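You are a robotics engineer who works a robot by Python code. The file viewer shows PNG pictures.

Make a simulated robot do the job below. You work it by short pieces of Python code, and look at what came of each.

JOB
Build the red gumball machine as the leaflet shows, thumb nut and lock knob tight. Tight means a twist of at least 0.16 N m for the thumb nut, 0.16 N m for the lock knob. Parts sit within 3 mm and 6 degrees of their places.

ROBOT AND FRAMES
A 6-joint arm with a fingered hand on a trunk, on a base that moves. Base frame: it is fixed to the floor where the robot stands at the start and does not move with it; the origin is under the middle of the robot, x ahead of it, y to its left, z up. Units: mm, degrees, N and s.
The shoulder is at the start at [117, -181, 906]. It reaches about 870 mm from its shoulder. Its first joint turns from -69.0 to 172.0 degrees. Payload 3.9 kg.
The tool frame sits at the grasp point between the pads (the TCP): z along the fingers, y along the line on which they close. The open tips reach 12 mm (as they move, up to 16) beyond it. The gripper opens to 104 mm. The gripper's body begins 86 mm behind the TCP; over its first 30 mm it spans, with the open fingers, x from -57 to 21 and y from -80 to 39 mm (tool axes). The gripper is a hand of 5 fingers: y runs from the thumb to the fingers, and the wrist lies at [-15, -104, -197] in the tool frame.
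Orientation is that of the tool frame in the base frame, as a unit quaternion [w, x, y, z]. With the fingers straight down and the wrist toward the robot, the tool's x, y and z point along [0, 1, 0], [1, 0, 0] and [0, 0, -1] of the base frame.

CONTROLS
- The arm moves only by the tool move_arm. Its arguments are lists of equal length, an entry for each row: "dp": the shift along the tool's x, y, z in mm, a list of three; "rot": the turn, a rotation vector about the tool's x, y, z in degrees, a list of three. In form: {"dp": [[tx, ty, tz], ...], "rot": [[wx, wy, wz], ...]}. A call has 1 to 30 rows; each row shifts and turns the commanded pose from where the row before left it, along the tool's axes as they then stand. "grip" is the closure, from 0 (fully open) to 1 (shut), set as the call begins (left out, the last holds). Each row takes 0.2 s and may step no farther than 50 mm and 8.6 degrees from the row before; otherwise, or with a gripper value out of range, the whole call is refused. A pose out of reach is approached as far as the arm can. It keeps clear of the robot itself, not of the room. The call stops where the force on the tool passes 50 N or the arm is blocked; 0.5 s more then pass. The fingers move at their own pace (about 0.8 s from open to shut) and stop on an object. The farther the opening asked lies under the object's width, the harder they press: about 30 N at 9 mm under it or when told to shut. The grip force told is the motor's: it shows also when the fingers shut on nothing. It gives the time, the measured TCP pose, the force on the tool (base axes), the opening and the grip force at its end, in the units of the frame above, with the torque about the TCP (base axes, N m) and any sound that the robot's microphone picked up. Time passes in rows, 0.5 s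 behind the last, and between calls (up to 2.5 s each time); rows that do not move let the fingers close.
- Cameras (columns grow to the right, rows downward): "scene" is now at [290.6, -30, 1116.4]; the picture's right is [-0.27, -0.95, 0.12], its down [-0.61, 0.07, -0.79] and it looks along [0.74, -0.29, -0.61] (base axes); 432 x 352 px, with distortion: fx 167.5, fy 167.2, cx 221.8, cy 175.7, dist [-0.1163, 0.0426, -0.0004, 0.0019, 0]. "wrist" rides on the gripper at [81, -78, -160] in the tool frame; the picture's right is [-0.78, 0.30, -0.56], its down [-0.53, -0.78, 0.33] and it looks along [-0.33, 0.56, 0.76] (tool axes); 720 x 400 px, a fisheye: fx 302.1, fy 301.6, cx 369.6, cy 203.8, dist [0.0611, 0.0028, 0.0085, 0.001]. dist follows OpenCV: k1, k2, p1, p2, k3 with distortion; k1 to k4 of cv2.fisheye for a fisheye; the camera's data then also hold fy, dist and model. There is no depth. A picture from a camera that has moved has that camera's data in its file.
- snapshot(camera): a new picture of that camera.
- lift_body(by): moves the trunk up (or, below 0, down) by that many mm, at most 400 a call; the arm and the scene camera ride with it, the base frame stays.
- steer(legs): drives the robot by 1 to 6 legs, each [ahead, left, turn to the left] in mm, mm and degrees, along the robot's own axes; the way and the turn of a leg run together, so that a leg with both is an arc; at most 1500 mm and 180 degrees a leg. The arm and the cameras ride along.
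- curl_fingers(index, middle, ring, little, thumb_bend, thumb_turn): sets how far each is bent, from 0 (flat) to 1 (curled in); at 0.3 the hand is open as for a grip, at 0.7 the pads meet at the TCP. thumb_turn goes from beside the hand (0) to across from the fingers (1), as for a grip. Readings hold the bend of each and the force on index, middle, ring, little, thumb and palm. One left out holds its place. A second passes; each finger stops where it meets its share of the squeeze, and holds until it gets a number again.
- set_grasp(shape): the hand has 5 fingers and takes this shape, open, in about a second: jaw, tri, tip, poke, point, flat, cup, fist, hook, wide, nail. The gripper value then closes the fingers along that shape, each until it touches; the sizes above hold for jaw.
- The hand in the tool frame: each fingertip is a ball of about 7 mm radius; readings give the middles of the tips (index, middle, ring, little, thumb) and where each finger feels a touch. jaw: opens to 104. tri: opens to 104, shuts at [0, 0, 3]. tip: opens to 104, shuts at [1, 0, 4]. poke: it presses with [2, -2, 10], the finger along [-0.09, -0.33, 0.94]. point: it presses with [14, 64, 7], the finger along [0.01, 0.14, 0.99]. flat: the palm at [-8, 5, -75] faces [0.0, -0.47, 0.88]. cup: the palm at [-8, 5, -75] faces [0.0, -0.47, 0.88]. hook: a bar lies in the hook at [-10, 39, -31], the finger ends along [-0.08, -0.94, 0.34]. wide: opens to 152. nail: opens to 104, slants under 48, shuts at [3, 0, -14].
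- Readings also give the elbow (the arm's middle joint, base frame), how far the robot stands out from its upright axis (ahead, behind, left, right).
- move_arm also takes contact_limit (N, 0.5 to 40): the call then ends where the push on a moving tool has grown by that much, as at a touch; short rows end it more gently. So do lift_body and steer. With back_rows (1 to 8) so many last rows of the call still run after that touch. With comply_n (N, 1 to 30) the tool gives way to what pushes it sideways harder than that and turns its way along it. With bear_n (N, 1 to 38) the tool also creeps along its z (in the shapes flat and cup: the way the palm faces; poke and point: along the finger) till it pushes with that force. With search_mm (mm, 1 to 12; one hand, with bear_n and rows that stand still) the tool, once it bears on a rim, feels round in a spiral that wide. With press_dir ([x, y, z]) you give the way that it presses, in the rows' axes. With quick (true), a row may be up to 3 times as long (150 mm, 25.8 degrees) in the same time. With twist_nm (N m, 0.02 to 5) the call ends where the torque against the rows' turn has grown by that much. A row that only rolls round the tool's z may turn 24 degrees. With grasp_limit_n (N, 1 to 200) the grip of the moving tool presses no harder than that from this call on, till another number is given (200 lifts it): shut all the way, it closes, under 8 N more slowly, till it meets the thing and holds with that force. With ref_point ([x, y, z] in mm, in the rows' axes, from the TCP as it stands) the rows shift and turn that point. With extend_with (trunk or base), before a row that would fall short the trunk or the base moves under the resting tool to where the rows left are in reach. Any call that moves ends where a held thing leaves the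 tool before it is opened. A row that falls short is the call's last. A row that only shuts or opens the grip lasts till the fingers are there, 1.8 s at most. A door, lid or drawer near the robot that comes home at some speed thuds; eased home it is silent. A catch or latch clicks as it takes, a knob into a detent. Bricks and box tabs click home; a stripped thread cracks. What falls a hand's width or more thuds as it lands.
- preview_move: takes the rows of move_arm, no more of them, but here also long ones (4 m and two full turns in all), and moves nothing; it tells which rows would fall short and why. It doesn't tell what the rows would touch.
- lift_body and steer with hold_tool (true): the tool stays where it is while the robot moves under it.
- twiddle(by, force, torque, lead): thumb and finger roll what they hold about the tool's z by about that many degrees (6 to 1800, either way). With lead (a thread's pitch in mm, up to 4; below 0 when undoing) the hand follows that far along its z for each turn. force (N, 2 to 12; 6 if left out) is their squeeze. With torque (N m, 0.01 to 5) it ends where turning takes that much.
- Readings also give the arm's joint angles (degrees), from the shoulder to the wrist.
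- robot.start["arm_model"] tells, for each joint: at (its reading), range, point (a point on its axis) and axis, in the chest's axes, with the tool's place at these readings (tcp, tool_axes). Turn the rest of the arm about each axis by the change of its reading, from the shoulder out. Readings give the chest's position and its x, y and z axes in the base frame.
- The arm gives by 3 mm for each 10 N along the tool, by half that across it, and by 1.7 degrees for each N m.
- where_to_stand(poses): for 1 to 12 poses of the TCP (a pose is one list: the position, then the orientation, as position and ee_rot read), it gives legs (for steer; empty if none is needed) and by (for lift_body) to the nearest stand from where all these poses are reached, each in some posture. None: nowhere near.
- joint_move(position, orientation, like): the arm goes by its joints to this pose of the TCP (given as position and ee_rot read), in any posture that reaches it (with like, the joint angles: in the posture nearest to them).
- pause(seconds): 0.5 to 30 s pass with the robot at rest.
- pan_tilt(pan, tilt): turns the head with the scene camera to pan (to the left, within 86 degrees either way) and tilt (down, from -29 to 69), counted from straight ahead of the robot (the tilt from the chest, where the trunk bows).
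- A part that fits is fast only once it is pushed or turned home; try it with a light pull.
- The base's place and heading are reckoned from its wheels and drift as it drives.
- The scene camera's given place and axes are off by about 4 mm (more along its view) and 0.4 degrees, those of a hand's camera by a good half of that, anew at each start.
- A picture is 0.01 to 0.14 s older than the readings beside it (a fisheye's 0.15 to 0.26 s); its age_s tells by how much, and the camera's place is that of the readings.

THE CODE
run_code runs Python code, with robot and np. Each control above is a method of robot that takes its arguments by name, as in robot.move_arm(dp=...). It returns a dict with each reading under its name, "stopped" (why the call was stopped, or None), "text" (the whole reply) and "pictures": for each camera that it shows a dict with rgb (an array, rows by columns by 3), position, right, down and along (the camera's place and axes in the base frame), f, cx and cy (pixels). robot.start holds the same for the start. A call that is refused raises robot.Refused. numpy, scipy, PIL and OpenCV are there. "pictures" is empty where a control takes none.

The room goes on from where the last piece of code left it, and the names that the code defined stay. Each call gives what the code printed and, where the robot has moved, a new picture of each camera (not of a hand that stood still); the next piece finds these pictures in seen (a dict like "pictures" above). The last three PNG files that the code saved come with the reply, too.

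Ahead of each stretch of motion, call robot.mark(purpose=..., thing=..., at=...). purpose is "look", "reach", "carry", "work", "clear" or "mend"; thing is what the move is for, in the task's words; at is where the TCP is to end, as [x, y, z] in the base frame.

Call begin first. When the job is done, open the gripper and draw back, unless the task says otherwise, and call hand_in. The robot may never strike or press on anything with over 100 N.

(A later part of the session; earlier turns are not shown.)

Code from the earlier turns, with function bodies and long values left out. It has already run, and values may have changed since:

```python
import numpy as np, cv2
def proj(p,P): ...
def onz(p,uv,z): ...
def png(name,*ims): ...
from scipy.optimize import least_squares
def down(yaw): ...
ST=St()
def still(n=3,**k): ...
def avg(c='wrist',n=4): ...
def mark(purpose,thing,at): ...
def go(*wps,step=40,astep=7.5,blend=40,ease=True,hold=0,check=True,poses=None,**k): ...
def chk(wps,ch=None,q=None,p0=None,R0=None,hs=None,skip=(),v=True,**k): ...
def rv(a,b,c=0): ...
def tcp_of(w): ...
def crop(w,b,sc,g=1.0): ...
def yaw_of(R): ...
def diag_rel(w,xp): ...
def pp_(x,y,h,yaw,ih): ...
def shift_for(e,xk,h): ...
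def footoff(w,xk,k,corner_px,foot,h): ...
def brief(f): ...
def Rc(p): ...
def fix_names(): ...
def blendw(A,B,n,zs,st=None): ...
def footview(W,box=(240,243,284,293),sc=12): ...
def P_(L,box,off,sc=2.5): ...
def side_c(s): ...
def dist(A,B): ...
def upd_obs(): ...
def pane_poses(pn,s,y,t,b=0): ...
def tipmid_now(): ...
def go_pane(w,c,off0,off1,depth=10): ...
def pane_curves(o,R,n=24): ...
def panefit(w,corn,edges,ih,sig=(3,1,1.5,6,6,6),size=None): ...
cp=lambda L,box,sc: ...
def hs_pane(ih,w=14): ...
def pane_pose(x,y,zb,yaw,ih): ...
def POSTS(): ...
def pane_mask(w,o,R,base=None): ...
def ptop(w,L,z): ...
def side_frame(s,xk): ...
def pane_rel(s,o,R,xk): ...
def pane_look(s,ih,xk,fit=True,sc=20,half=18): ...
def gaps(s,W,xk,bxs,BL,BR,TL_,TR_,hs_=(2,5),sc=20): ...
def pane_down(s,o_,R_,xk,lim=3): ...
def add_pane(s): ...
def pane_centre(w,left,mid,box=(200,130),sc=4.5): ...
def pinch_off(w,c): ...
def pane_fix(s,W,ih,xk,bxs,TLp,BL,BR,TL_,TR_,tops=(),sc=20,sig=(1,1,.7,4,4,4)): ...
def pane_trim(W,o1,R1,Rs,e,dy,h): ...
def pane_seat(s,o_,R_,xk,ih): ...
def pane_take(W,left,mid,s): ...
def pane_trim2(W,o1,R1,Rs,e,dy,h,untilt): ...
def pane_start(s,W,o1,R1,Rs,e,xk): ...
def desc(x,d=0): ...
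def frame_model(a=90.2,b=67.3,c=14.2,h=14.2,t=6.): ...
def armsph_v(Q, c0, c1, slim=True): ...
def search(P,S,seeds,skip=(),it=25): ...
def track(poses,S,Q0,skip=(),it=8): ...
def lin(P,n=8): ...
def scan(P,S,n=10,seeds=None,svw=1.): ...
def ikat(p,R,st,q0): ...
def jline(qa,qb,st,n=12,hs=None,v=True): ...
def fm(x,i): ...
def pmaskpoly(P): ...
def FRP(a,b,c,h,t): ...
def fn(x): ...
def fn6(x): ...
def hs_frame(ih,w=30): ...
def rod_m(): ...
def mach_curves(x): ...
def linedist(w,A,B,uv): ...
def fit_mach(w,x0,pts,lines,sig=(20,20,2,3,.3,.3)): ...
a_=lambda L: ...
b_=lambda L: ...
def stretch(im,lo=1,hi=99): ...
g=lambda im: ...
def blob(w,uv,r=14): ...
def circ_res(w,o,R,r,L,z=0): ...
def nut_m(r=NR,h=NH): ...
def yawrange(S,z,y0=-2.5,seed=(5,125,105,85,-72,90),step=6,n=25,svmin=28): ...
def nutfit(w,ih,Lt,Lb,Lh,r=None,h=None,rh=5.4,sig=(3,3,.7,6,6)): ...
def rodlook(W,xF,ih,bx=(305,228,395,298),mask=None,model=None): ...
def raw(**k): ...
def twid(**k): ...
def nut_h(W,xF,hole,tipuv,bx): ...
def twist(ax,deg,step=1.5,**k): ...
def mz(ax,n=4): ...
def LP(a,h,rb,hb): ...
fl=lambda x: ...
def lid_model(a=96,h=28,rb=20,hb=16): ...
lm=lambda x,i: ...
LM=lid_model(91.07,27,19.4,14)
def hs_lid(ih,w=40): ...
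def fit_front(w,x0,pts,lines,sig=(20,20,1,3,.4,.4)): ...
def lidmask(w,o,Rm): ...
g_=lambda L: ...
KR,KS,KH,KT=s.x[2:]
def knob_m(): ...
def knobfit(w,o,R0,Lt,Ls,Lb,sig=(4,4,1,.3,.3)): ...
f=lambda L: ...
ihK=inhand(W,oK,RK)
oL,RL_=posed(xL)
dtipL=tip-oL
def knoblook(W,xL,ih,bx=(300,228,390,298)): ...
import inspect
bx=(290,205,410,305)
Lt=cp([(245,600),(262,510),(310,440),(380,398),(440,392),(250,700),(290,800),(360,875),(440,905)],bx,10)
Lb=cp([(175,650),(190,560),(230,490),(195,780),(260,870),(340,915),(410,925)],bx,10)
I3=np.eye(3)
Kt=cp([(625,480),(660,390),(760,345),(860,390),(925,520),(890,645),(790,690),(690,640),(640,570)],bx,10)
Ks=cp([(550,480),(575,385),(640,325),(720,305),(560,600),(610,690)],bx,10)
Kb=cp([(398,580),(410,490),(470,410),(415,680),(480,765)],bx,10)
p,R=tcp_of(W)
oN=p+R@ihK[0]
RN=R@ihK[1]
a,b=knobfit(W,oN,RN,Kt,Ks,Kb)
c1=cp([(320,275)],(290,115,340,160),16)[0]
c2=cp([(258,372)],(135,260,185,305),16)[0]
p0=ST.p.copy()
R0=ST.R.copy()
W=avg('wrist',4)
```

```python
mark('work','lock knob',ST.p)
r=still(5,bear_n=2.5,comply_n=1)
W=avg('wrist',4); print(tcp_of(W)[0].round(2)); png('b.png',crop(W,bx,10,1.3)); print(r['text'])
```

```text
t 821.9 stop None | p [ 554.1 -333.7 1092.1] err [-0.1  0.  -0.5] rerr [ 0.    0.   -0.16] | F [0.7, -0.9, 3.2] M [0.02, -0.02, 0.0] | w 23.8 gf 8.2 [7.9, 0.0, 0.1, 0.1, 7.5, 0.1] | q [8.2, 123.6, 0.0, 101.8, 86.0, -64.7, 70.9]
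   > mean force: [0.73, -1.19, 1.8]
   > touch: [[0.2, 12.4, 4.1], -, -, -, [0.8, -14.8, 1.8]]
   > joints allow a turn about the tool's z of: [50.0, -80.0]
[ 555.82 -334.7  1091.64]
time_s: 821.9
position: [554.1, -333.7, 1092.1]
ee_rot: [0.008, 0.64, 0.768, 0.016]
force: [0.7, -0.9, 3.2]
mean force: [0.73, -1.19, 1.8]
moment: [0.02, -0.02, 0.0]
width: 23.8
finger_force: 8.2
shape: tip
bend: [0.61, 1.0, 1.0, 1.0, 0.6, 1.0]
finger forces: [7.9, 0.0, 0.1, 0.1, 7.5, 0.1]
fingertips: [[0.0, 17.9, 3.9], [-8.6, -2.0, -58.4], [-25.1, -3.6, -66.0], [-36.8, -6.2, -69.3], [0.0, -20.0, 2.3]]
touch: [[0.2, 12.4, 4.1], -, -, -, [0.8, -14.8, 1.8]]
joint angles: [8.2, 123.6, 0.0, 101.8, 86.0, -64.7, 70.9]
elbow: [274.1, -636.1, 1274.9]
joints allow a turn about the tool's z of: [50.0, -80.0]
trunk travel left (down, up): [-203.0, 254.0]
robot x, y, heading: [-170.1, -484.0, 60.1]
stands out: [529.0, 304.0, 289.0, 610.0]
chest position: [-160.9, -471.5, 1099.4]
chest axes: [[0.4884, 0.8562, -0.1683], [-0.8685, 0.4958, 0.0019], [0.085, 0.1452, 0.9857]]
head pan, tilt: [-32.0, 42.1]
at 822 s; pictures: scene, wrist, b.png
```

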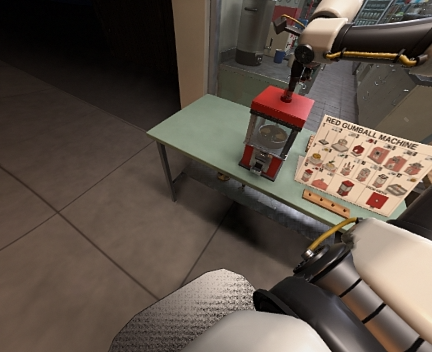

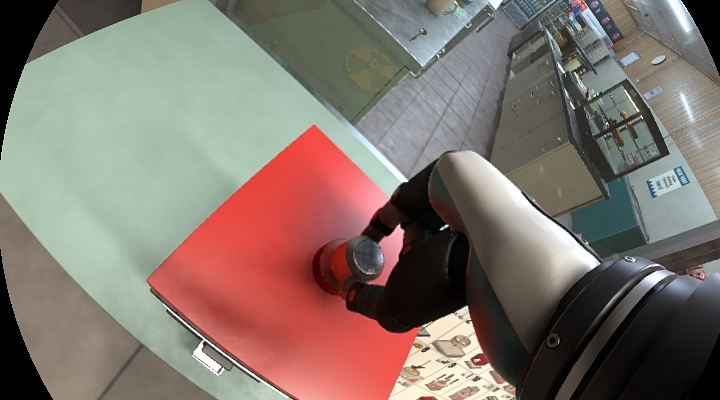

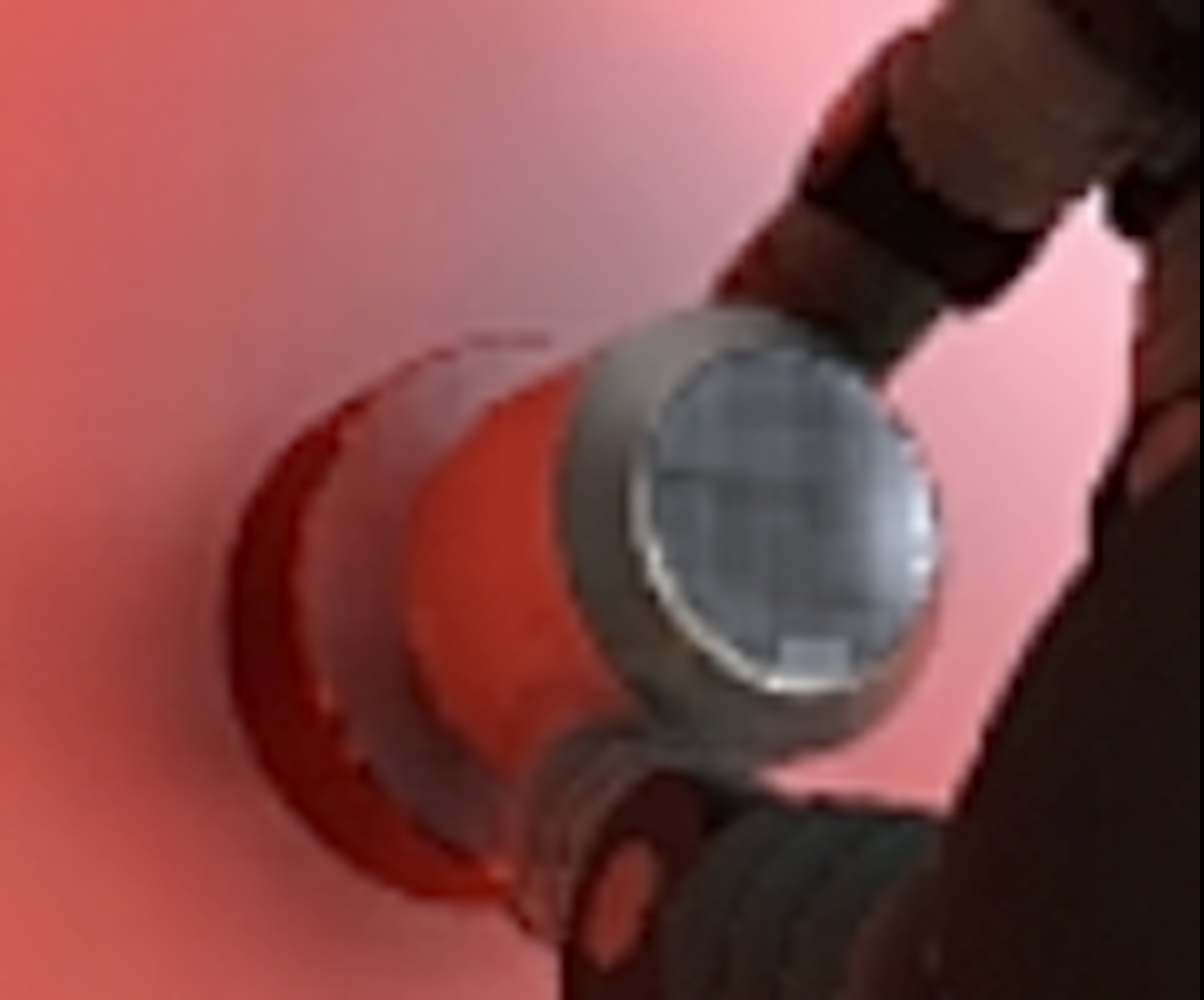

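```python
def gap(W,Lt,Lb,Kt,Ks,Kb,bx=bx,sc=10):
    Lt,Lb,Kt,Ks,Kb=[cp(L,bx,sc) for L in (Lt,Lb,Kt,Ks,Kb)]
    # common axis; unknown x,y, boss top z, knob top z
    def res(x):
        return np.r_[circ_res(W,np.array([x[0],x[1],x[2]]),I3,19.8,Lt),circ_res(W,np.array([x[0],x[1],x[2]-12.3]),I3,19.8,Lb),
          circ_res(W,np.array([x[0]+x[4],x[1]+x[5],x[3]]),I3,KT,Kt),circ_res(W,np.array([x[0]+x[4],x[1]+x[5],x[3]]),I3,KR,Ks,KS-KH),circ_res(W,np.array([x[0]+x[4],x[1]+x[5],x[3]]),I3,KR,Kb,-KH),
          (x[2]-1067.6)*.3,(x[4]+1)*.6,x[5]*.6]
    s=least_squares(res,[555,-333,1067.6,1098,-1,0]); print(s.x.round(2),'gap %.1f'%(s.x[3]-KH-s.x[2]),'res',np.abs(s.fun).max().round(1)); return s.x
g0=gap(W,[(300,570),(320,470),(370,400),(450,352),(520,340),(310,680),(360,775),(430,845)],[(225,610),(245,500),(290,435),(250,750),(320,840),(420,895)],
 [(630,490),(665,395),(765,345),(865,390),(935,530),(895,650),(800,692),(700,645),(645,575)],[(555,490),(580,385),(645,325),(725,307),(568,600),(615,690)],[(405,580),(418,490),(480,412),(420,675),(485,765)])
r=twid(by=360,lead=2.4,torque=0.2,force=6)
W=avg('wrist',4); print(tcp_of(W)[0].round(2)); png('b.png',crop(W,bx,10,1.3))
```

```text
[ 556.65 -333.62 1066.82 1097.37   -0.65   -0.13] gap 6.9 res 0.7
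t 840.5 stop None | p [ 555.3 -333.6 1087.8] err [0. 0. 0.] rerr [0. 0. 0.] | F [0.8, 0.0, -0.2] M [0.02, 0.01, 0.03] | w 32.0 gf 0.1 [0.0, 0.0, 0.0, 0.1, 0.1, 0.1] | q [8.3, 123.0, 0.0, 102.1, 85.4, -65.0, 71.1]
   > fingers rolled: 359.0
   > strokes: 9
{'bend': [0.58, 0.95, 0.97, 0.98, 0.58, 1.0], 'finger forces': [0.0, 0.0, 0.0, 0.1, 0.1, 0.1], 'fingertips': [[5.3, 22.0, 4.0], [-8.8, -2.7, -51.0], [-25.0, -4.9, -59.1], [-36.7, -6.5, -64.7], [-4.4, -22.7, 3.0]], 'fingers rolled': 359.0, 'strokes': 9}
[ 554.43 -334.76 1088.66]
at 840 s; pictures: scene, wrist, b.png
```

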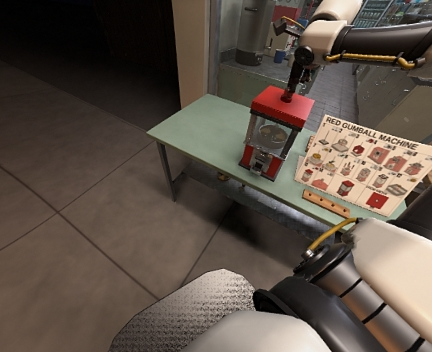

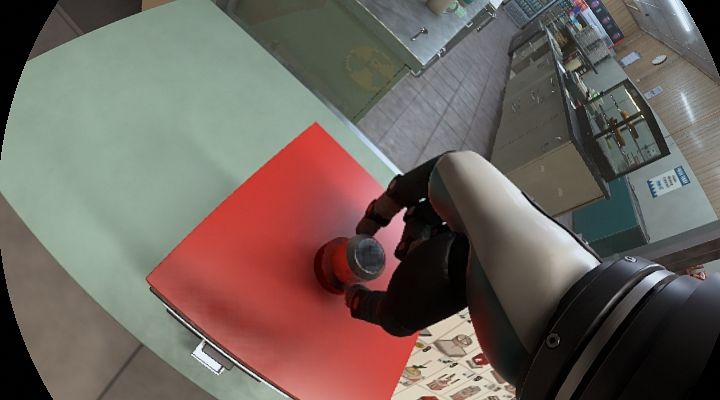

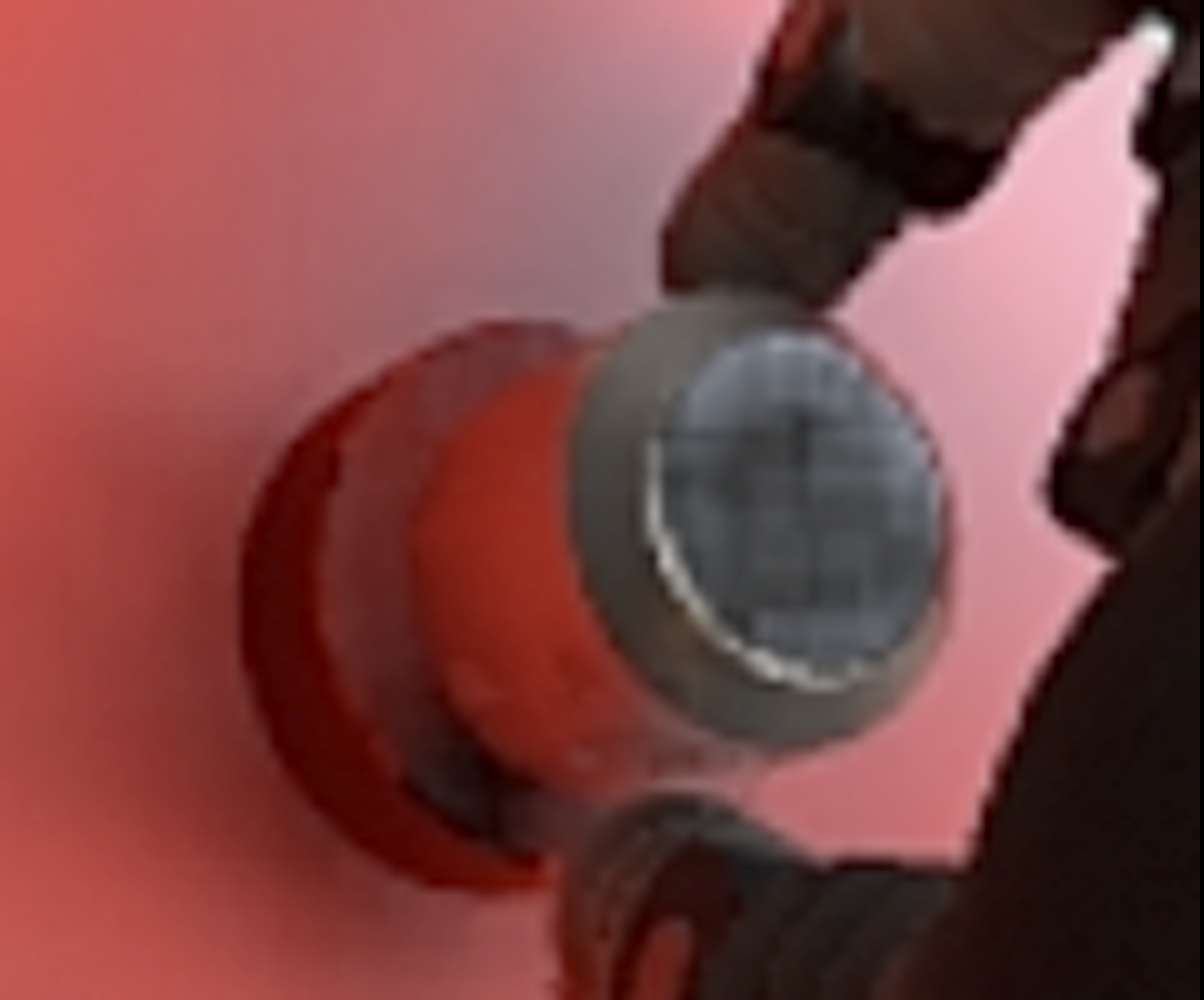

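```python
g1=gap(W,[(318,560),(338,455),(385,380),(470,328),(540,320),(330,670),(380,765),(450,830)],[(240,600),(258,490),(305,420),(265,740),(335,830),(440,888)],
 [(645,470),(682,378),(785,330),(885,375),(950,520),(912,640),(820,688),(718,632),(660,560)],[(568,475),(595,372),(660,308),(735,292),(585,590),(640,680),(720,738),(790,752)],[(413,560),(428,478),(490,397),(430,660),(495,750),(570,795)])
p,R=tcp_of(W); print(R.T@(np.array([g1[0]+g1[4],g1[1]+g1[5],g1[3]])-p), np.degrees(R[:2,2]))
```

```text
[ 555.1  -333.06 1067.78 1097.17   -0.65   -0.16] gap 5.7 res 0.6
[ 1.59  0.58 -8.48] [1.8  0.87]
at 840 s; pictures: none, as the robot has not moved
```

```python
mark('work','lock knob',ST.p+[0,0,-5])
r=twid(by=1080,lead=1.7,torque=0.22,force=8)
W=avg('wrist',4); print(tcp_of(W)[0].round(2)); png('b.png',crop(W,bx,10,1.3))
```

```text
t 906.5 stop the twist at the wrist rose to the torque asked for | p [ 553.1 -334.1 1082.8] err [0. 0. 0.] rerr [0. 0. 0.] | F [-0.2, -0.9, -0.2] M [-0.02, 0.01, -0.02] | w 34.9 gf 0.3 [0.0, 0.1, 0.1, 0.1, 0.0, 0.1] | q [6.9, 124.0, 0.0, 102.8, 85.0, -65.7, 74.5]
   > mean force: [0.56, -0.81, -0.35]
   > fingers rolled: 867.0
   > strokes: 22
   > stopped: the twist at the wrist rose to the torque asked for
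{'mean force': [0.56, -0.81, -0.35], 'bend': [0.57, 0.93, 0.96, 0.97, 0.56, 1.0], 'finger forces': [0.0, 0.1, 0.1, 0.1, 0.0, 0.1], 'fingertips': [[0.0, 22.2, 4.3], [-9.2, -4.3, -48.6], [-25.5, -6.3, -56.2], [-37.6, -7.2, -62.8], [-1.3, -25.1, 1.6]], 'fingers rolled': 867.0, 'strokes': 22}
[ 553.02 -333.03 1081.34]
at 906 s; pictures: scene, wrist, b.png
```

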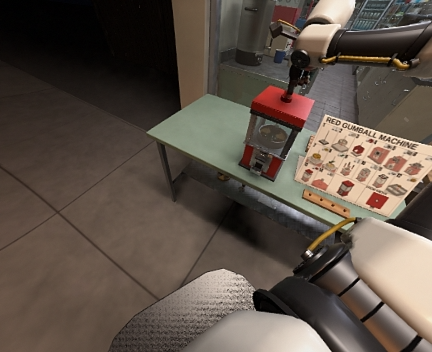

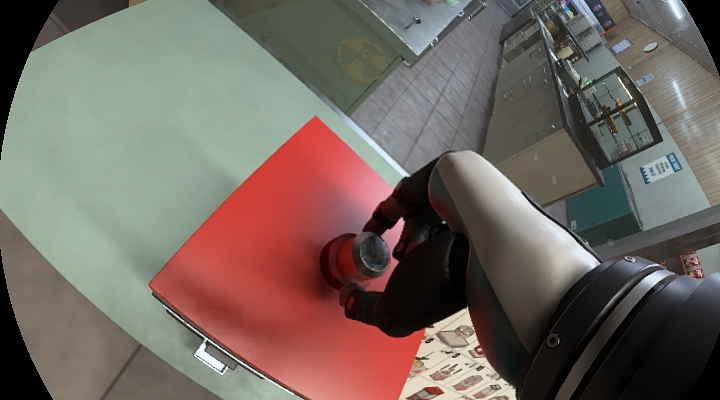

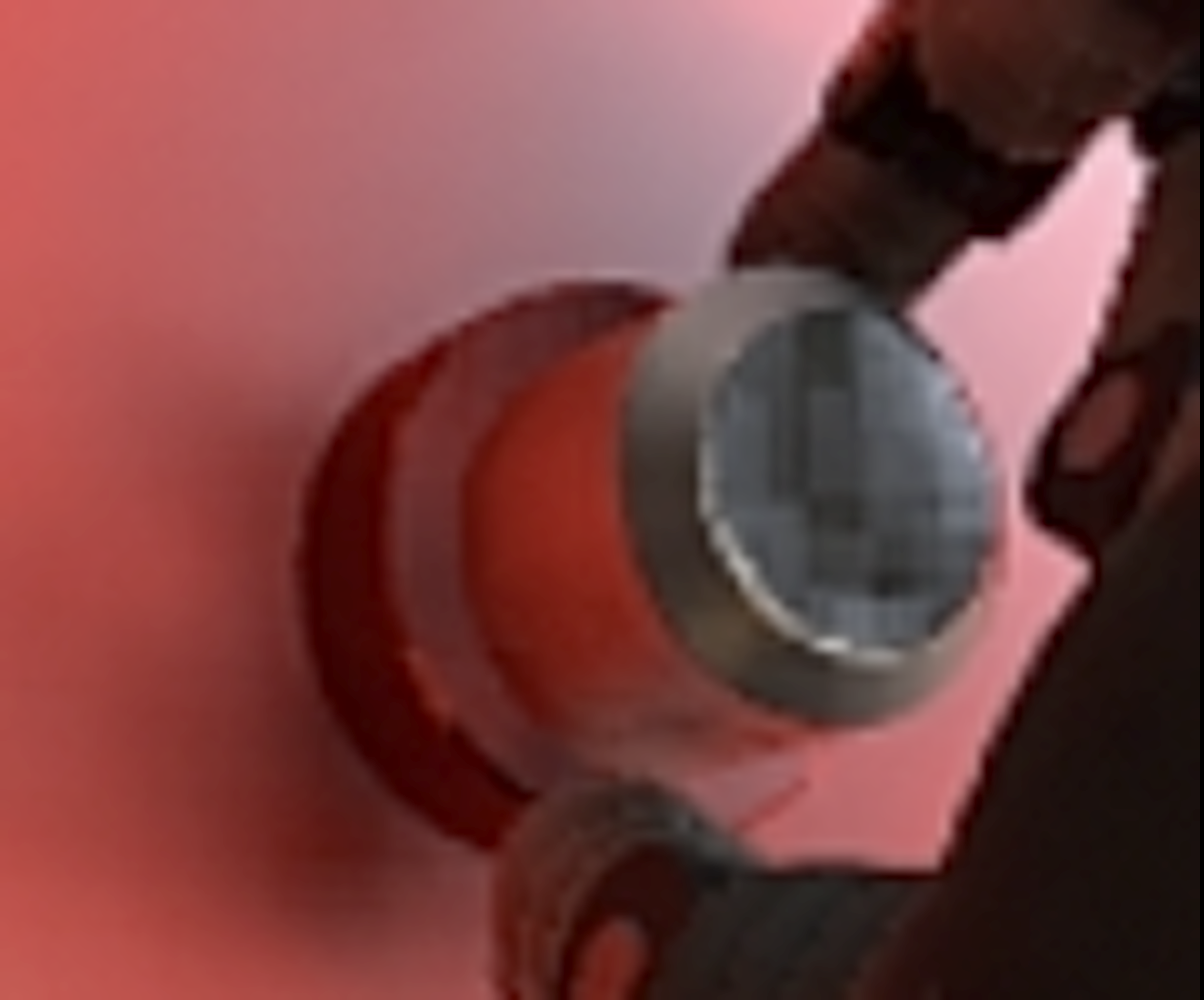

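```python
WK9=W
g2=gap(W,[(385,520),(405,415),(455,340),(535,290),(610,280),(398,630),(450,725),(520,790),(770,815),(805,780)],[(300,560),(318,450),(365,380),(328,700),(400,790),(480,845)],
 [(695,450),(730,352),(835,300),(935,350),(997,495),(960,612),(868,662),(765,605),(710,535)],[(618,450),(645,345),(712,280),(785,266),(635,565),(690,655),(770,712),(845,728)],[(462,530),(478,445),(540,370),(480,630),(545,722)])
p,R=tcp_of(W); print(R.T@(np.array([g2[0]+g2[4],g2[1]+g2[5],g2[3]])-p), np.degrees(R[:2,2]),yaw_of(R))
png('a.png',crop(W,(290,100,340,145),16)); png('b.png',crop(W,(130,262,180,307),16))
```

```text
[ 556.08 -332.41 1066.67 1091.7    -0.35   -0.38] gap 1.4 res 0.6
[ -0.13   3.02 -10.27] [1.63 0.27] 7.90945019635391
at 906 s; pictures: a.png, b.png
```

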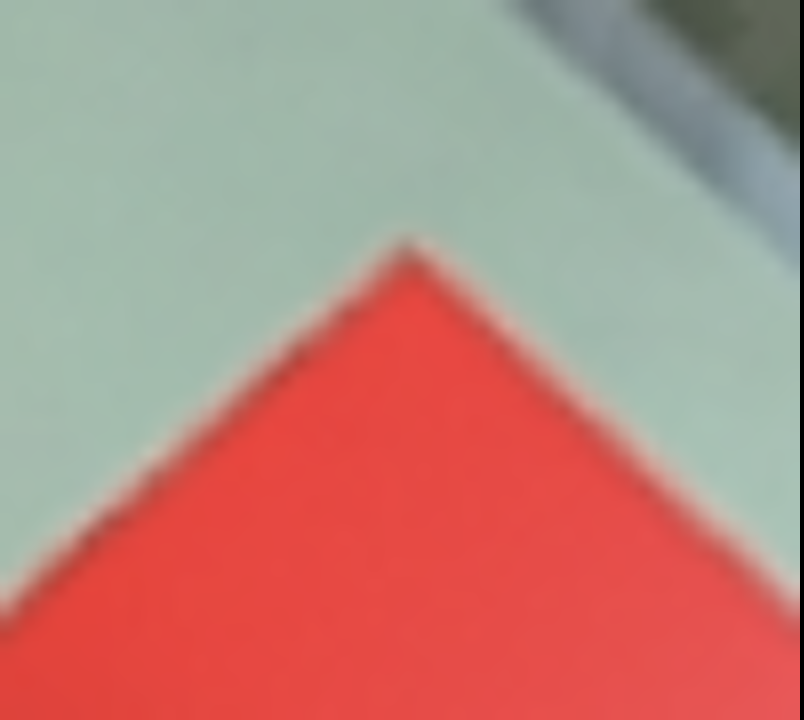

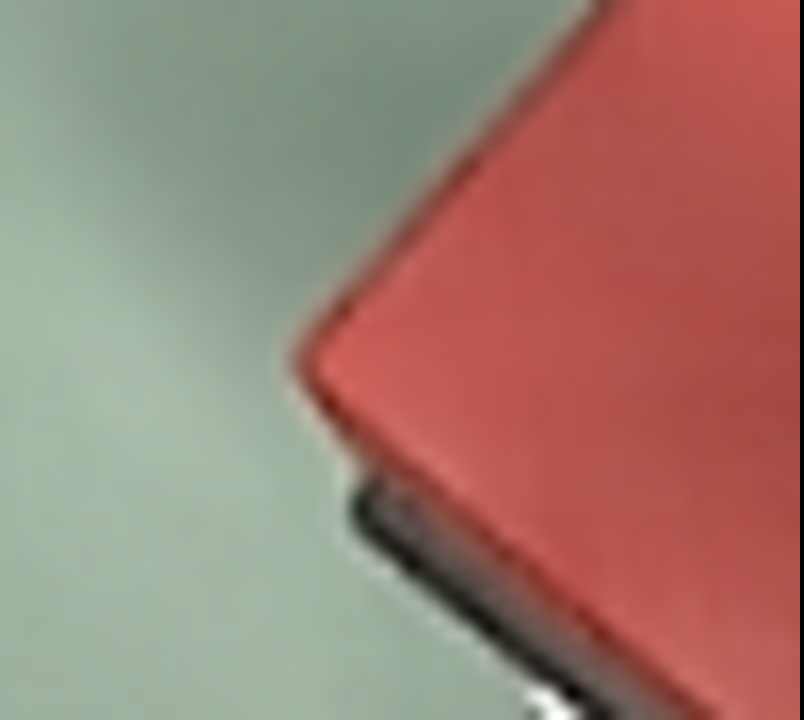

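```python
A=np.ravel(onz(W,cp([(408,238)],(290,100,340,145),16)[0],1053.5)); B=np.ravel(onz(W,cp([(295,362)],(130,262,180,307),16)[0],1053.5)); d=A-B
print('lid side %.1f yaw %.1f'%(np.linalg.norm(d),np.degrees(np.arctan2(d[1],d[0]))))
mark('work','lock knob',ST.p+ST.R@[-0.8,2.0,-0.5])
r=raw(dp=[[-0.4,1.0,-0.25]]*2,rot=[[0,0,0]]*2)
r=still(4,grip=1,grasp_limit_n=20)
print(r['fingertips'][0],r['fingertips'][4])
t=[np.array(x) for x in (r['fingertips'][0],r['fingertips'][4])]
axK=np.array(r['position'])+ST.R@((t[0]+t[1])/2); m0=mz(axK,2)
```

```text
lid side 181.1 yaw -1.8
t 907.2 stop None | p [ 554.7 -334.4 1082.9] err [0. 0. 0.] rerr [0. 0. 0.] | F [0.1, -1.5, -0.1] M [-0.02, 0.02, -0.01] | w 34.9 gf 0.1 [0.0, 0.0, 0.0, 0.1, 0.1, 0.0] | q [6.8, 123.9, 0.0, 102.4, 85.1, -65.6, 74.1]
   > joints allow a turn about the tool's z of: [50.0, -80.0]
t 909.1 stop None | p [ 553.5 -332.1 1081.2] err [-1.2  2.3 -1.7] rerr [ 0.08 -0.08  0.25] | F [-1.7, 4.5, 0.6] M [0.01, 0.01, 0.24] | w 21.9 gf 19.8 [20.6, 0.1, 0.0, 0.0, 20.1, 0.1] | q [6.8, 123.8, 0.0, 102.5, 85.1, -65.3, 74.0]
   > mean force: [-0.38, 0.86, -0.09]
   > touch: [[-0.5, 14.0, 4.2], -, -, -, [-1.1, -14.0, 2.7]]
   > joints allow a turn about the tool's z of: [50.0, -80.0]
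[0.9, 17.8, 3.7] [-2.3, -19.7, 2.2]
Mz [0.22 0.23] F [-1.2  4.7  0.4] about the rod 0.230 None
at 910 s; pictures: scene, wrist
```

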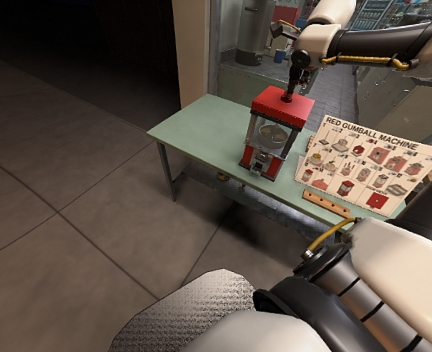

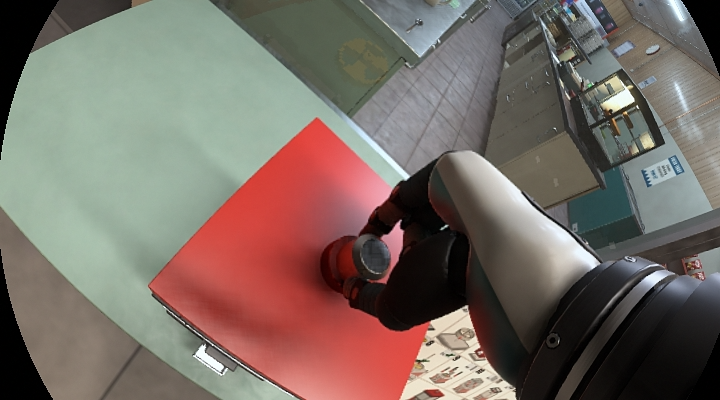

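```python
p0=ST.p.copy(); R0=ST.R.copy()
mark('clear','lock knob',p0+[0,0,45])
r=still(2,grip=1-46/104)
r=go((p0+[0,0,45],R0),step=15)
W=avg('wrist',4); WK10=W; print(tcp_of(W)[0].round(2)); png('b.png',crop(W,(260,220,380,320),10,1.3))
```

```text
t 912.6 stop None | p [ 553.8 -332.3 1082.5] err [-0.9  2.1 -0.4] rerr [0.22 0.1  0.9 ] | F [0.0, 0.0, -0.2] M [0.01, -0.01, -0.02] | w 45.8 gf 0.1 [0.0, 0.0, 0.0, 0.1, 0.0, 0.1] | q [7.0, 123.8, 0.0, 102.4, 85.3, -65.1, 73.2]
   > mean force: [0.15, 0.55, -0.15]
   > joints allow a turn about the tool's z of: [50.0, -80.0]
t 914.1 stop None | p [ 554.8 -335.9 1127.3] err [ 0.1 -1.5 -0.6] rerr [ 0.02 -0.32  0.09] | F [0.7, 0.3, -0.4] M [-0.01, 0.0, 0.0] | w 45.8 gf 0.1 [0.0, 0.0, 0.1, 0.0, 0.0, 0.0] | q [6.9, 130.8, 0.0, 97.5, 94.0, -64.3, 68.8]
   > joints allow a turn about the tool's z of: [40.0, -80.0]
[ 555.18 -334.9  1127.87]
at 914 s; pictures: scene, wrist, b.png
```

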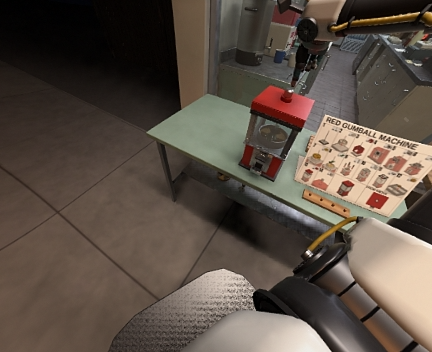

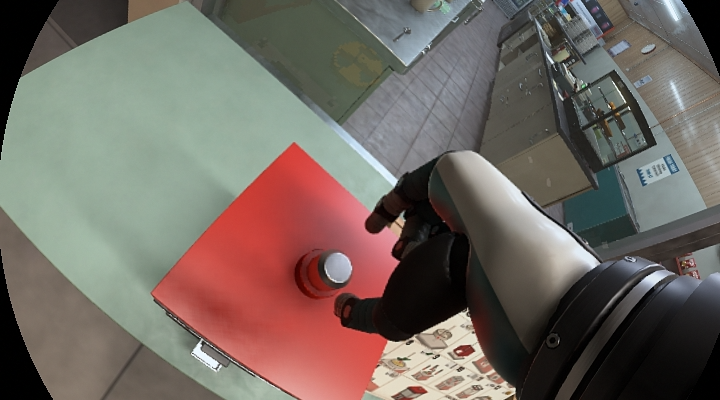

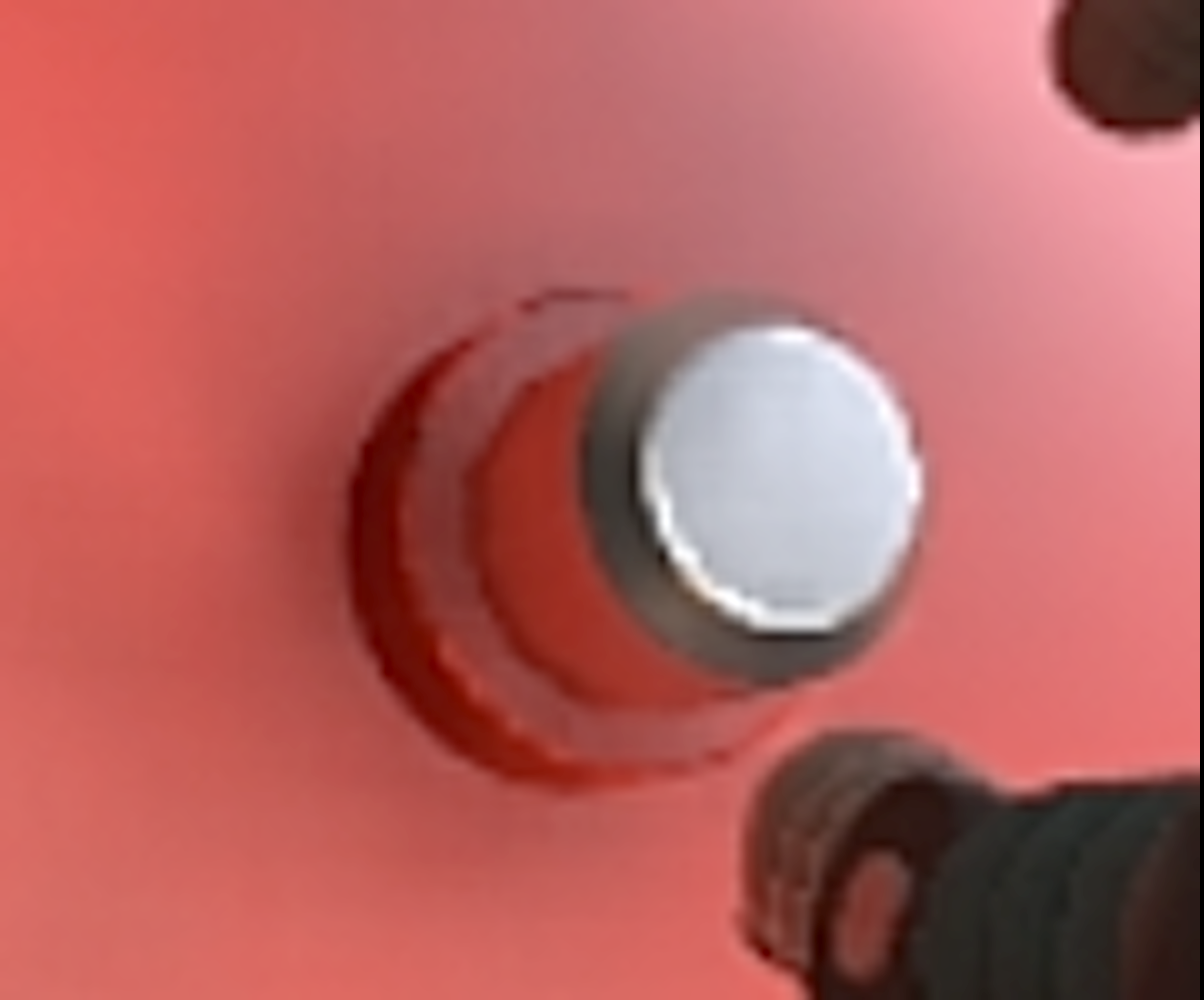

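```python
g3=gap(W,[(398,500),(418,410),(462,345),(530,300),(590,292),(412,600),(460,690),(540,752),(640,772),(730,755)],[(347,540),(362,445),(400,385),(372,660),(440,745),(520,785),(580,792)],
 [(640,460),(675,370),(775,323),(870,370),(922,480),(885,590),(795,632),(700,592),(652,530)],[(580,460),(605,355),(665,302),(735,290),(595,560),(645,635),(715,680),(780,688)],[(468,510),(485,440),(535,382),(485,600),(545,675),(630,708)],bx=(260,220,380,320))
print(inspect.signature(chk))
for tgt in ([330,-320,1120],[300,-330,1080],[350,-333,1135]):
    pr=robot.preview_move(dp=[(ST.R.T@(np.array(tgt)-ST.p)).tolist()],rot=[[0,0,0]]); print(tgt,pr['text'])
```

```text
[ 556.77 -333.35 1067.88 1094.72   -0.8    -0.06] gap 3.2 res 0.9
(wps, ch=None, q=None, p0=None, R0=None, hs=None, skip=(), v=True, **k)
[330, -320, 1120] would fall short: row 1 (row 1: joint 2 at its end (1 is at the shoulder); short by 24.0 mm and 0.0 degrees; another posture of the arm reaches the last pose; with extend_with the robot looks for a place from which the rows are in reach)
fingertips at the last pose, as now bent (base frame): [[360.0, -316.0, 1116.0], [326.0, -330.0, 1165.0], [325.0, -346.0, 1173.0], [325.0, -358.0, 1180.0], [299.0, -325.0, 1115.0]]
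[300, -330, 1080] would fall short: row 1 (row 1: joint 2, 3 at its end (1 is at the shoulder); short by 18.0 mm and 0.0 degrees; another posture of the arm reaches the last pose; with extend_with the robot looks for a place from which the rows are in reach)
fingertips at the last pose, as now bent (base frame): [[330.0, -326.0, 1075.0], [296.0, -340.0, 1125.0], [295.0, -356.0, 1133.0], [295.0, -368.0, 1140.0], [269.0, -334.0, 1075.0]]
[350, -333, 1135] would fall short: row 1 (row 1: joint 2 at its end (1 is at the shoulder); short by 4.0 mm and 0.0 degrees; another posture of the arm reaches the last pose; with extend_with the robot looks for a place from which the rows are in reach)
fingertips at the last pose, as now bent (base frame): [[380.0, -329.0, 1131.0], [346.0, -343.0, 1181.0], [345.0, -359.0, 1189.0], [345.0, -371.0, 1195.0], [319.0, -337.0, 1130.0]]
at 914 s; pictures: scene, wrist
```

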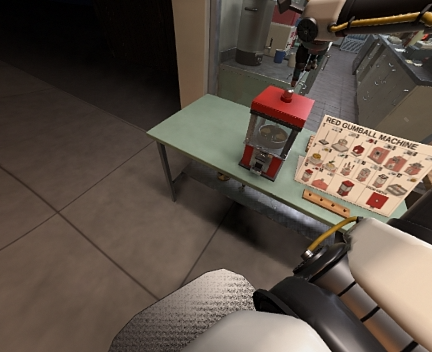

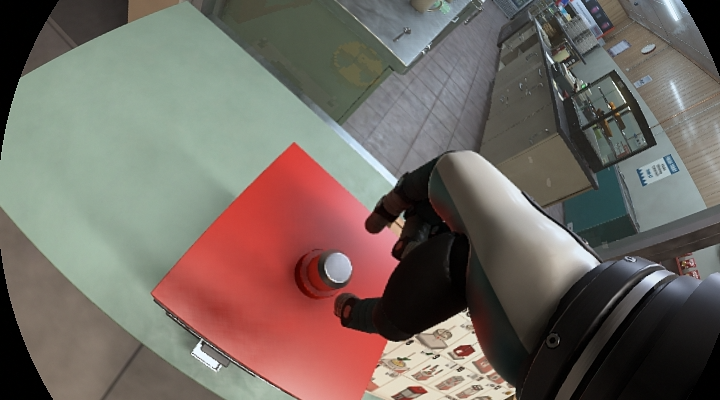

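```python
import copy
def camat(p,R):
    w={k:v for k,v in WK10.items()}; p1,R1=tcp_of(WK10); T=R@R1.T
    w['position']=np.array(p)+T@(np.array(WK10['position'])-p1)
    for k in ('right','down','along'): w[k]=T@np.array(WK10[k])
    return w
K0=np.array([555.5,-333,1068.])
def pitch(a): return rv(0,a) if False else cv2.Rodrigues(np.radians([0,a,0.]))[0]
for tgt,yw,pt in (([335,-333,930],8,0),([335,-333,930],20,0),([350,-333,960],20,-20),([360,-360,980],20,-30),([350,-380,960],30,-20),([350,-400,950],35,-10)):
    R=pitch(pt)@down(yw); w=camat(tgt,R)
    print(tgt,yw,pt,'cam',np.round(w['position']),'d',np.linalg.norm(w['position']-K0).round(),'px',proj(w,np.array([K0,[470,-333,900],[470,-333,790]])).round().tolist(),'z',R[:,2].round(2))
    try: chk([([380,-333,1128],ST.R),(np.array(tgt,float),R)])
    except Exception as e: print(e)
```

```text
[335, -333, 930] 8 0 cam [ 246. -264. 1090.] d 317.0 px [[550.0, 23.0], [404.0, 155.0], [348.0, 195.0]] z [ 0.  0. -1.]
err 42.5 sv 15 margin 0 dq 11 q [  11.   89.  144.   55. -105.  108.] {'frame': (25, 31), 'lid': (27, 31), 'postB': (30, 33), 'glassF': (34, 33)}
[335, -333, 930] 20 0 cam [ 234. -284. 1090.] d 326.0 px [[578.0, 64.0], [422.0, 176.0], [363.0, 210.0]] z [ 0.  0. -1.]
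err 62.5 sv 2 margin 0 dq 39 q [  17.   71.  144.   47. -115.   85.] {'lid': (27, 29), 'frame': (31, 33), 'rod': (36, 25), 'glassF': (39, 33)}
[350, -333, 960] 20 -20 cam [ 200. -284. 1076.] d 359.0 px [[494.0, 115.0], [363.0, 220.0], [303.0, 260.0]] z [ 0.34  0.   -0.94]
err 80.4 sv 17 margin 0 dq 19 q [   5.   80.  144.   25. -111.   88.] {'frame': (-8, 32), 'glassF': (-6, 29), 'lid': (-5, 29), 'postB': (-1, 33)}
[360, -360, 980] 20 -30 cam [ 193. -311. 1068.] d 364.0 px [[441.0, 123.0], [314.0, 228.0], [255.0, 274.0]] z [ 0.5   0.   -0.87]
err 59.4 sv 3 margin 0 dq 35 q [  22.   33.  144.  -18. -115.   27.] {'lid': (-14, 29), 'frame': (-14, 33), 'glassF': (-6, 29), 'postB': (9, 33)}
[350, -380, 960] 30 -20 cam [ 194. -349. 1073.] d 362.0 px [[491.0, 109.0], [348.0, 195.0], [288.0, 235.0]] z [ 0.34  0.   -0.94]
err 147.0 sv 3 margin 0 dq 44 q [  17.   50.  144.    5. -115.   53.] {'frame': (10, 32), 'glassF': (11, 29), 'lid': (14, 31), 'postB': (31, 33)}
[350, -400, 950] 35 -10 cam [ 214. -378. 1088.] d 346.0 px [[527.0, 86.0], [371.0, 170.0], [314.0, 208.0]] z [ 0.17  0.   -0.98]
err 179.0 sv 2 margin 0 dq 27 q [  18.   66.  144.   31. -115.   60.] {'frame': (9, 31), 'lid': (9, 33), 'glassF': (12, 33), 'postA': (35, 25)}
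at 914 s; pictures: none, as the robot has not moved
```

```python
for mid,tgt,yw,pt in (([420,-240,1128],[370,-150,940],-15,0),([420,-230,1128],[400,-120,940],-25,0),([430,-220,1128],[430,-110,940],-30,0),([410,-260,1128],[360,-200,960],-10,0),([410,-260,1128],[360,-200,980],-10,-10),([430,-220,1128],[420,-130,970],-25,-10)):
    R=pitch(pt)@down(yw); w=camat(tgt,R)
    print(tgt,yw,pt,'cam',np.round(w['position']),'d',np.linalg.norm(w['position']-K0).round(),'px',proj(w,np.array([K0,[470,-333,900],[470,-333,790]])).round().tolist(),'z',R[:,2].round(2))
    try: chk([(np.array(mid,float),down((8+yw)/2)),(np.array(tgt,float),R)])
    except Exception as e: print(e)
```

```text
[370, -150, 940] -15 0 cam [ 316.  -52. 1100.] d 371.0 px [[590.0, 97.0], [480.0, 219.0], [419.0, 241.0]] z [ 0.  0. -1.]
err 197.6 sv 33 margin 0 dq 7 q [-27. 147. 114. 124. -35. 130.] {'lid': (-18, 33), 'frame': (-15, 23), 'postA': (-11, 20), 'glassF': (-3, 19)}
[400, -120, 940] -25 0 cam [ 364.  -14. 1100.] d 374.0 px [[589.0, 94.0], [487.0, 218.0], [426.0, 240.0]] z [ 0.  0. -1.]
err 235.7 sv 46 margin 0 dq 8 q [-34. 147. 101. 136. -45. 127.] {'lid': (-21, 16), 'postA': (-17, 4), 'frame': (-14, 22), 'glassF': (-10, 19)}
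[430, -110, 940] -30 0 cam [ 403.   -1. 1100.] d 367.0 px [[592.0, 102.0], [491.0, 226.0], [430.0, 247.0]] z [ 0.  0. -1.]
err 243.2 sv 51 margin 0 dq 8 q [-38. 147.  93. 137. -51. 126.] {'lid': (-40, 0), 'frame': (-36, 1), 'body': (-30, 19), 'postA': (-29, 1)}
[360, -200, 960] -10 0 cam [ 297. -107. 1120.] d 347.0 px [[562.0, 91.0], [445.0, 215.0], [389.0, 239.0]] z [ 0.  0. -1.]
err 139.0 sv 35 margin 0 dq 8 q [-17. 147. 124. 110. -37. 131.] {'lid': (-10, 21), 'frame': (6, 20), 'postA': (7, 20), 'glassF': (18, 20)}
[360, -200, 980] -10 -10 cam [ 270. -107. 1127.] d 369.0 px [[517.0, 109.0], [422.0, 236.0], [371.0, 266.0]] z [ 0.17  0.   -0.98]
err 166.1 sv 38 margin 0 dq 11 q [-15. 147. 129. 100. -39. 145.] {'lid': (-6, 25), 'frame': (6, 20), 'postA': (8, 21), 'glassF': (19, 24)}
[420, -130, 970] -25 -10 cam [ 356.  -24. 1121.] d 372.0 px [[545.0, 118.0], [463.0, 250.0], [409.0, 278.0]] z [ 0.17  0.   -0.98]
err 241.8 sv 46 margin 0 dq 10 q [-30. 147. 106. 123. -46. 140.] {'lid': (-26, 16), 'frame': (-19, 15), 'glassF': (-15, 16), 'postA': (-11, 15)}
at 914 s; pictures: none, as the robot has not moved
```

```python
for mid,tgt,yw,pt in (([400,-333,1125],[345,-333,1050],8,0),([400,-333,1125],[345,-333,1020],8,0),([400,-320,1125],[350,-300,1020],8,0),([400,-320,1125],[350,-300,1000],4,0),([400,-320,1125],[340,-300,1040],4,0),([400,-330,1125],[365,-320,1040],8,-10)):
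    R=pitch(pt)@down(yw); w=camat(tgt,R); d=w['position']-K0
    print(tgt,yw,pt,'cam',np.round(w['position']),'d',np.linalg.norm(d).round(),'elev',np.degrees(np.arcsin(d[2]/np.linalg.norm(d))).round(),'px',proj(w,np.array([K0,[470,-333,900],[470,-333,790]])).round().tolist())
    try: chk([(np.array(mid,float),down((8+yw)/2)),(np.array(tgt,float),R)])
    except Exception as e: print(e)
```

```text
[345, -333, 1050] 8 0 cam [ 256. -264. 1210.] d 338.0 elev 25.0 px [[455.0, 95.0], [340.0, 203.0], [307.0, 226.0]]
err 0.0 sv 36 margin 1 dq 7 q [ 24. 126. 143.  87. -79. 104.] {'rod': (35, 25), 'lid': (36, 25), 'boss': (48, 25), 'frame': (52, 25)}
[345, -333, 1020] 8 0 cam [ 256. -264. 1180.] d 327.0 elev 20.0 px [[476.0, 79.0], [353.0, 194.0], [314.0, 221.0]]
err 7.9 sv 29 margin 0 dq 8 q [ 22. 116. 144.  79. -87. 107.] {'lid': (25, 29), 'rod': (34, 25), 'frame': (40, 29), 'boss': (49, 25)}
[350, -300, 1020] 8 0 cam [ 261. -231. 1180.] d 331.0 elev 20.0 px [[496.0, 105.0], [371.0, 215.0], [330.0, 237.0]]
err 0.0 sv 46 margin 3 dq 8 q [ 12. 135. 141.  83. -67. 112.] {'lid': (23, 29), 'rod': (34, 25), 'frame': (37, 29), 'boss': (49, 25)}
[350, -300, 1000] 4 0 cam [ 267. -225. 1160.] d 322.0 elev 17.0 px [[503.0, 83.0], [376.0, 204.0], [332.0, 229.0]]
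err 0.0 sv 46 margin 3 dq 8 q [  8. 135. 141.  81. -67. 118.] {'lid': (24, 25), 'frame': (32, 25), 'rod': (34, 25), 'glassF': (45, 25)}
[340, -300, 1040] 4 0 cam [ 257. -225. 1200.] d 344.0 elev 23.0 px [[474.0, 99.0], [361.0, 208.0], [323.0, 231.0]]
err 0.0 sv 49 margin 1 dq 8 q [ 13. 146. 140.  93. -60. 113.] {'lid': (34, 25), 'rod': (34, 25), 'boss': (49, 25), 'frame': (52, 25)}
[365, -320, 1040] 8 -10 cam [ 250. -251. 1182.] d 336.0 elev 20.0 px [[444.0, 123.0], [329.0, 238.0], [290.0, 265.0]]
err 9.0 sv 39 margin 0 dq 12 q [ 17. 124. 144.  71. -82. 112.] {'lid': (22, 29), 'rod': (34, 25), 'frame': (34, 25), 'glassF': (46, 25)}
at 914 s; pictures: none, as the robot has not moved
```

```python
wps=[(np.array([365,-312,1124.]),down(7)),(np.array([335,-292,1012.]),down(5))]
chk(wps)
mark('clear','lock knob',wps[-1][0])
r=go(*wps,step=30,blend=35,grip=0,grasp_limit_n=200)
W=avg('wrist',6); WK11=W; print(tcp_of(W)[0].round(2)); u=proj(W,K0[None])[0]; print(u)
bx2=(int(u[0])-40,int(u[1])-40,int(u[0])+40,int(u[1])+30); print(bx2); png('b.png',crop(W,bx2,15,1.2))
png('a.png',crop(W,(260,0,620,330),3.5,1.2))
```

```text
err 6.1 sv 48 margin 0 dq 9 q [  9. 144. 142.  86. -60. 119.] {'rod': (34, 25), 'lid': (46, 29), 'boss': (49, 25), 'frame': (55, 29)}
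t 916.6 stop None | p [ 335.4 -292.8 1009.4] err [ 0.4 -0.8 -2.6] rerr [ 0.01 -0.32 -0.06] | F [-1.0, -0.6, 0.5] M [-0.03, 0.07, -0.03] | w 93.5 gf 0.1 [0.0, 0.1, 0.0, 0.0, 0.0, 0.1] | q [8.6, 143.4, 0.0, 142.5, 84.7, -60.8, 119.5]
   > joints allow a turn about the tool's z of: [0.0, -30.0]
[ 336.17 -292.74 1010.52]
[501.52  91.  ]
(461, 51, 541, 121)
at 920 s; pictures: scene, wrist, b.png, a.png
```

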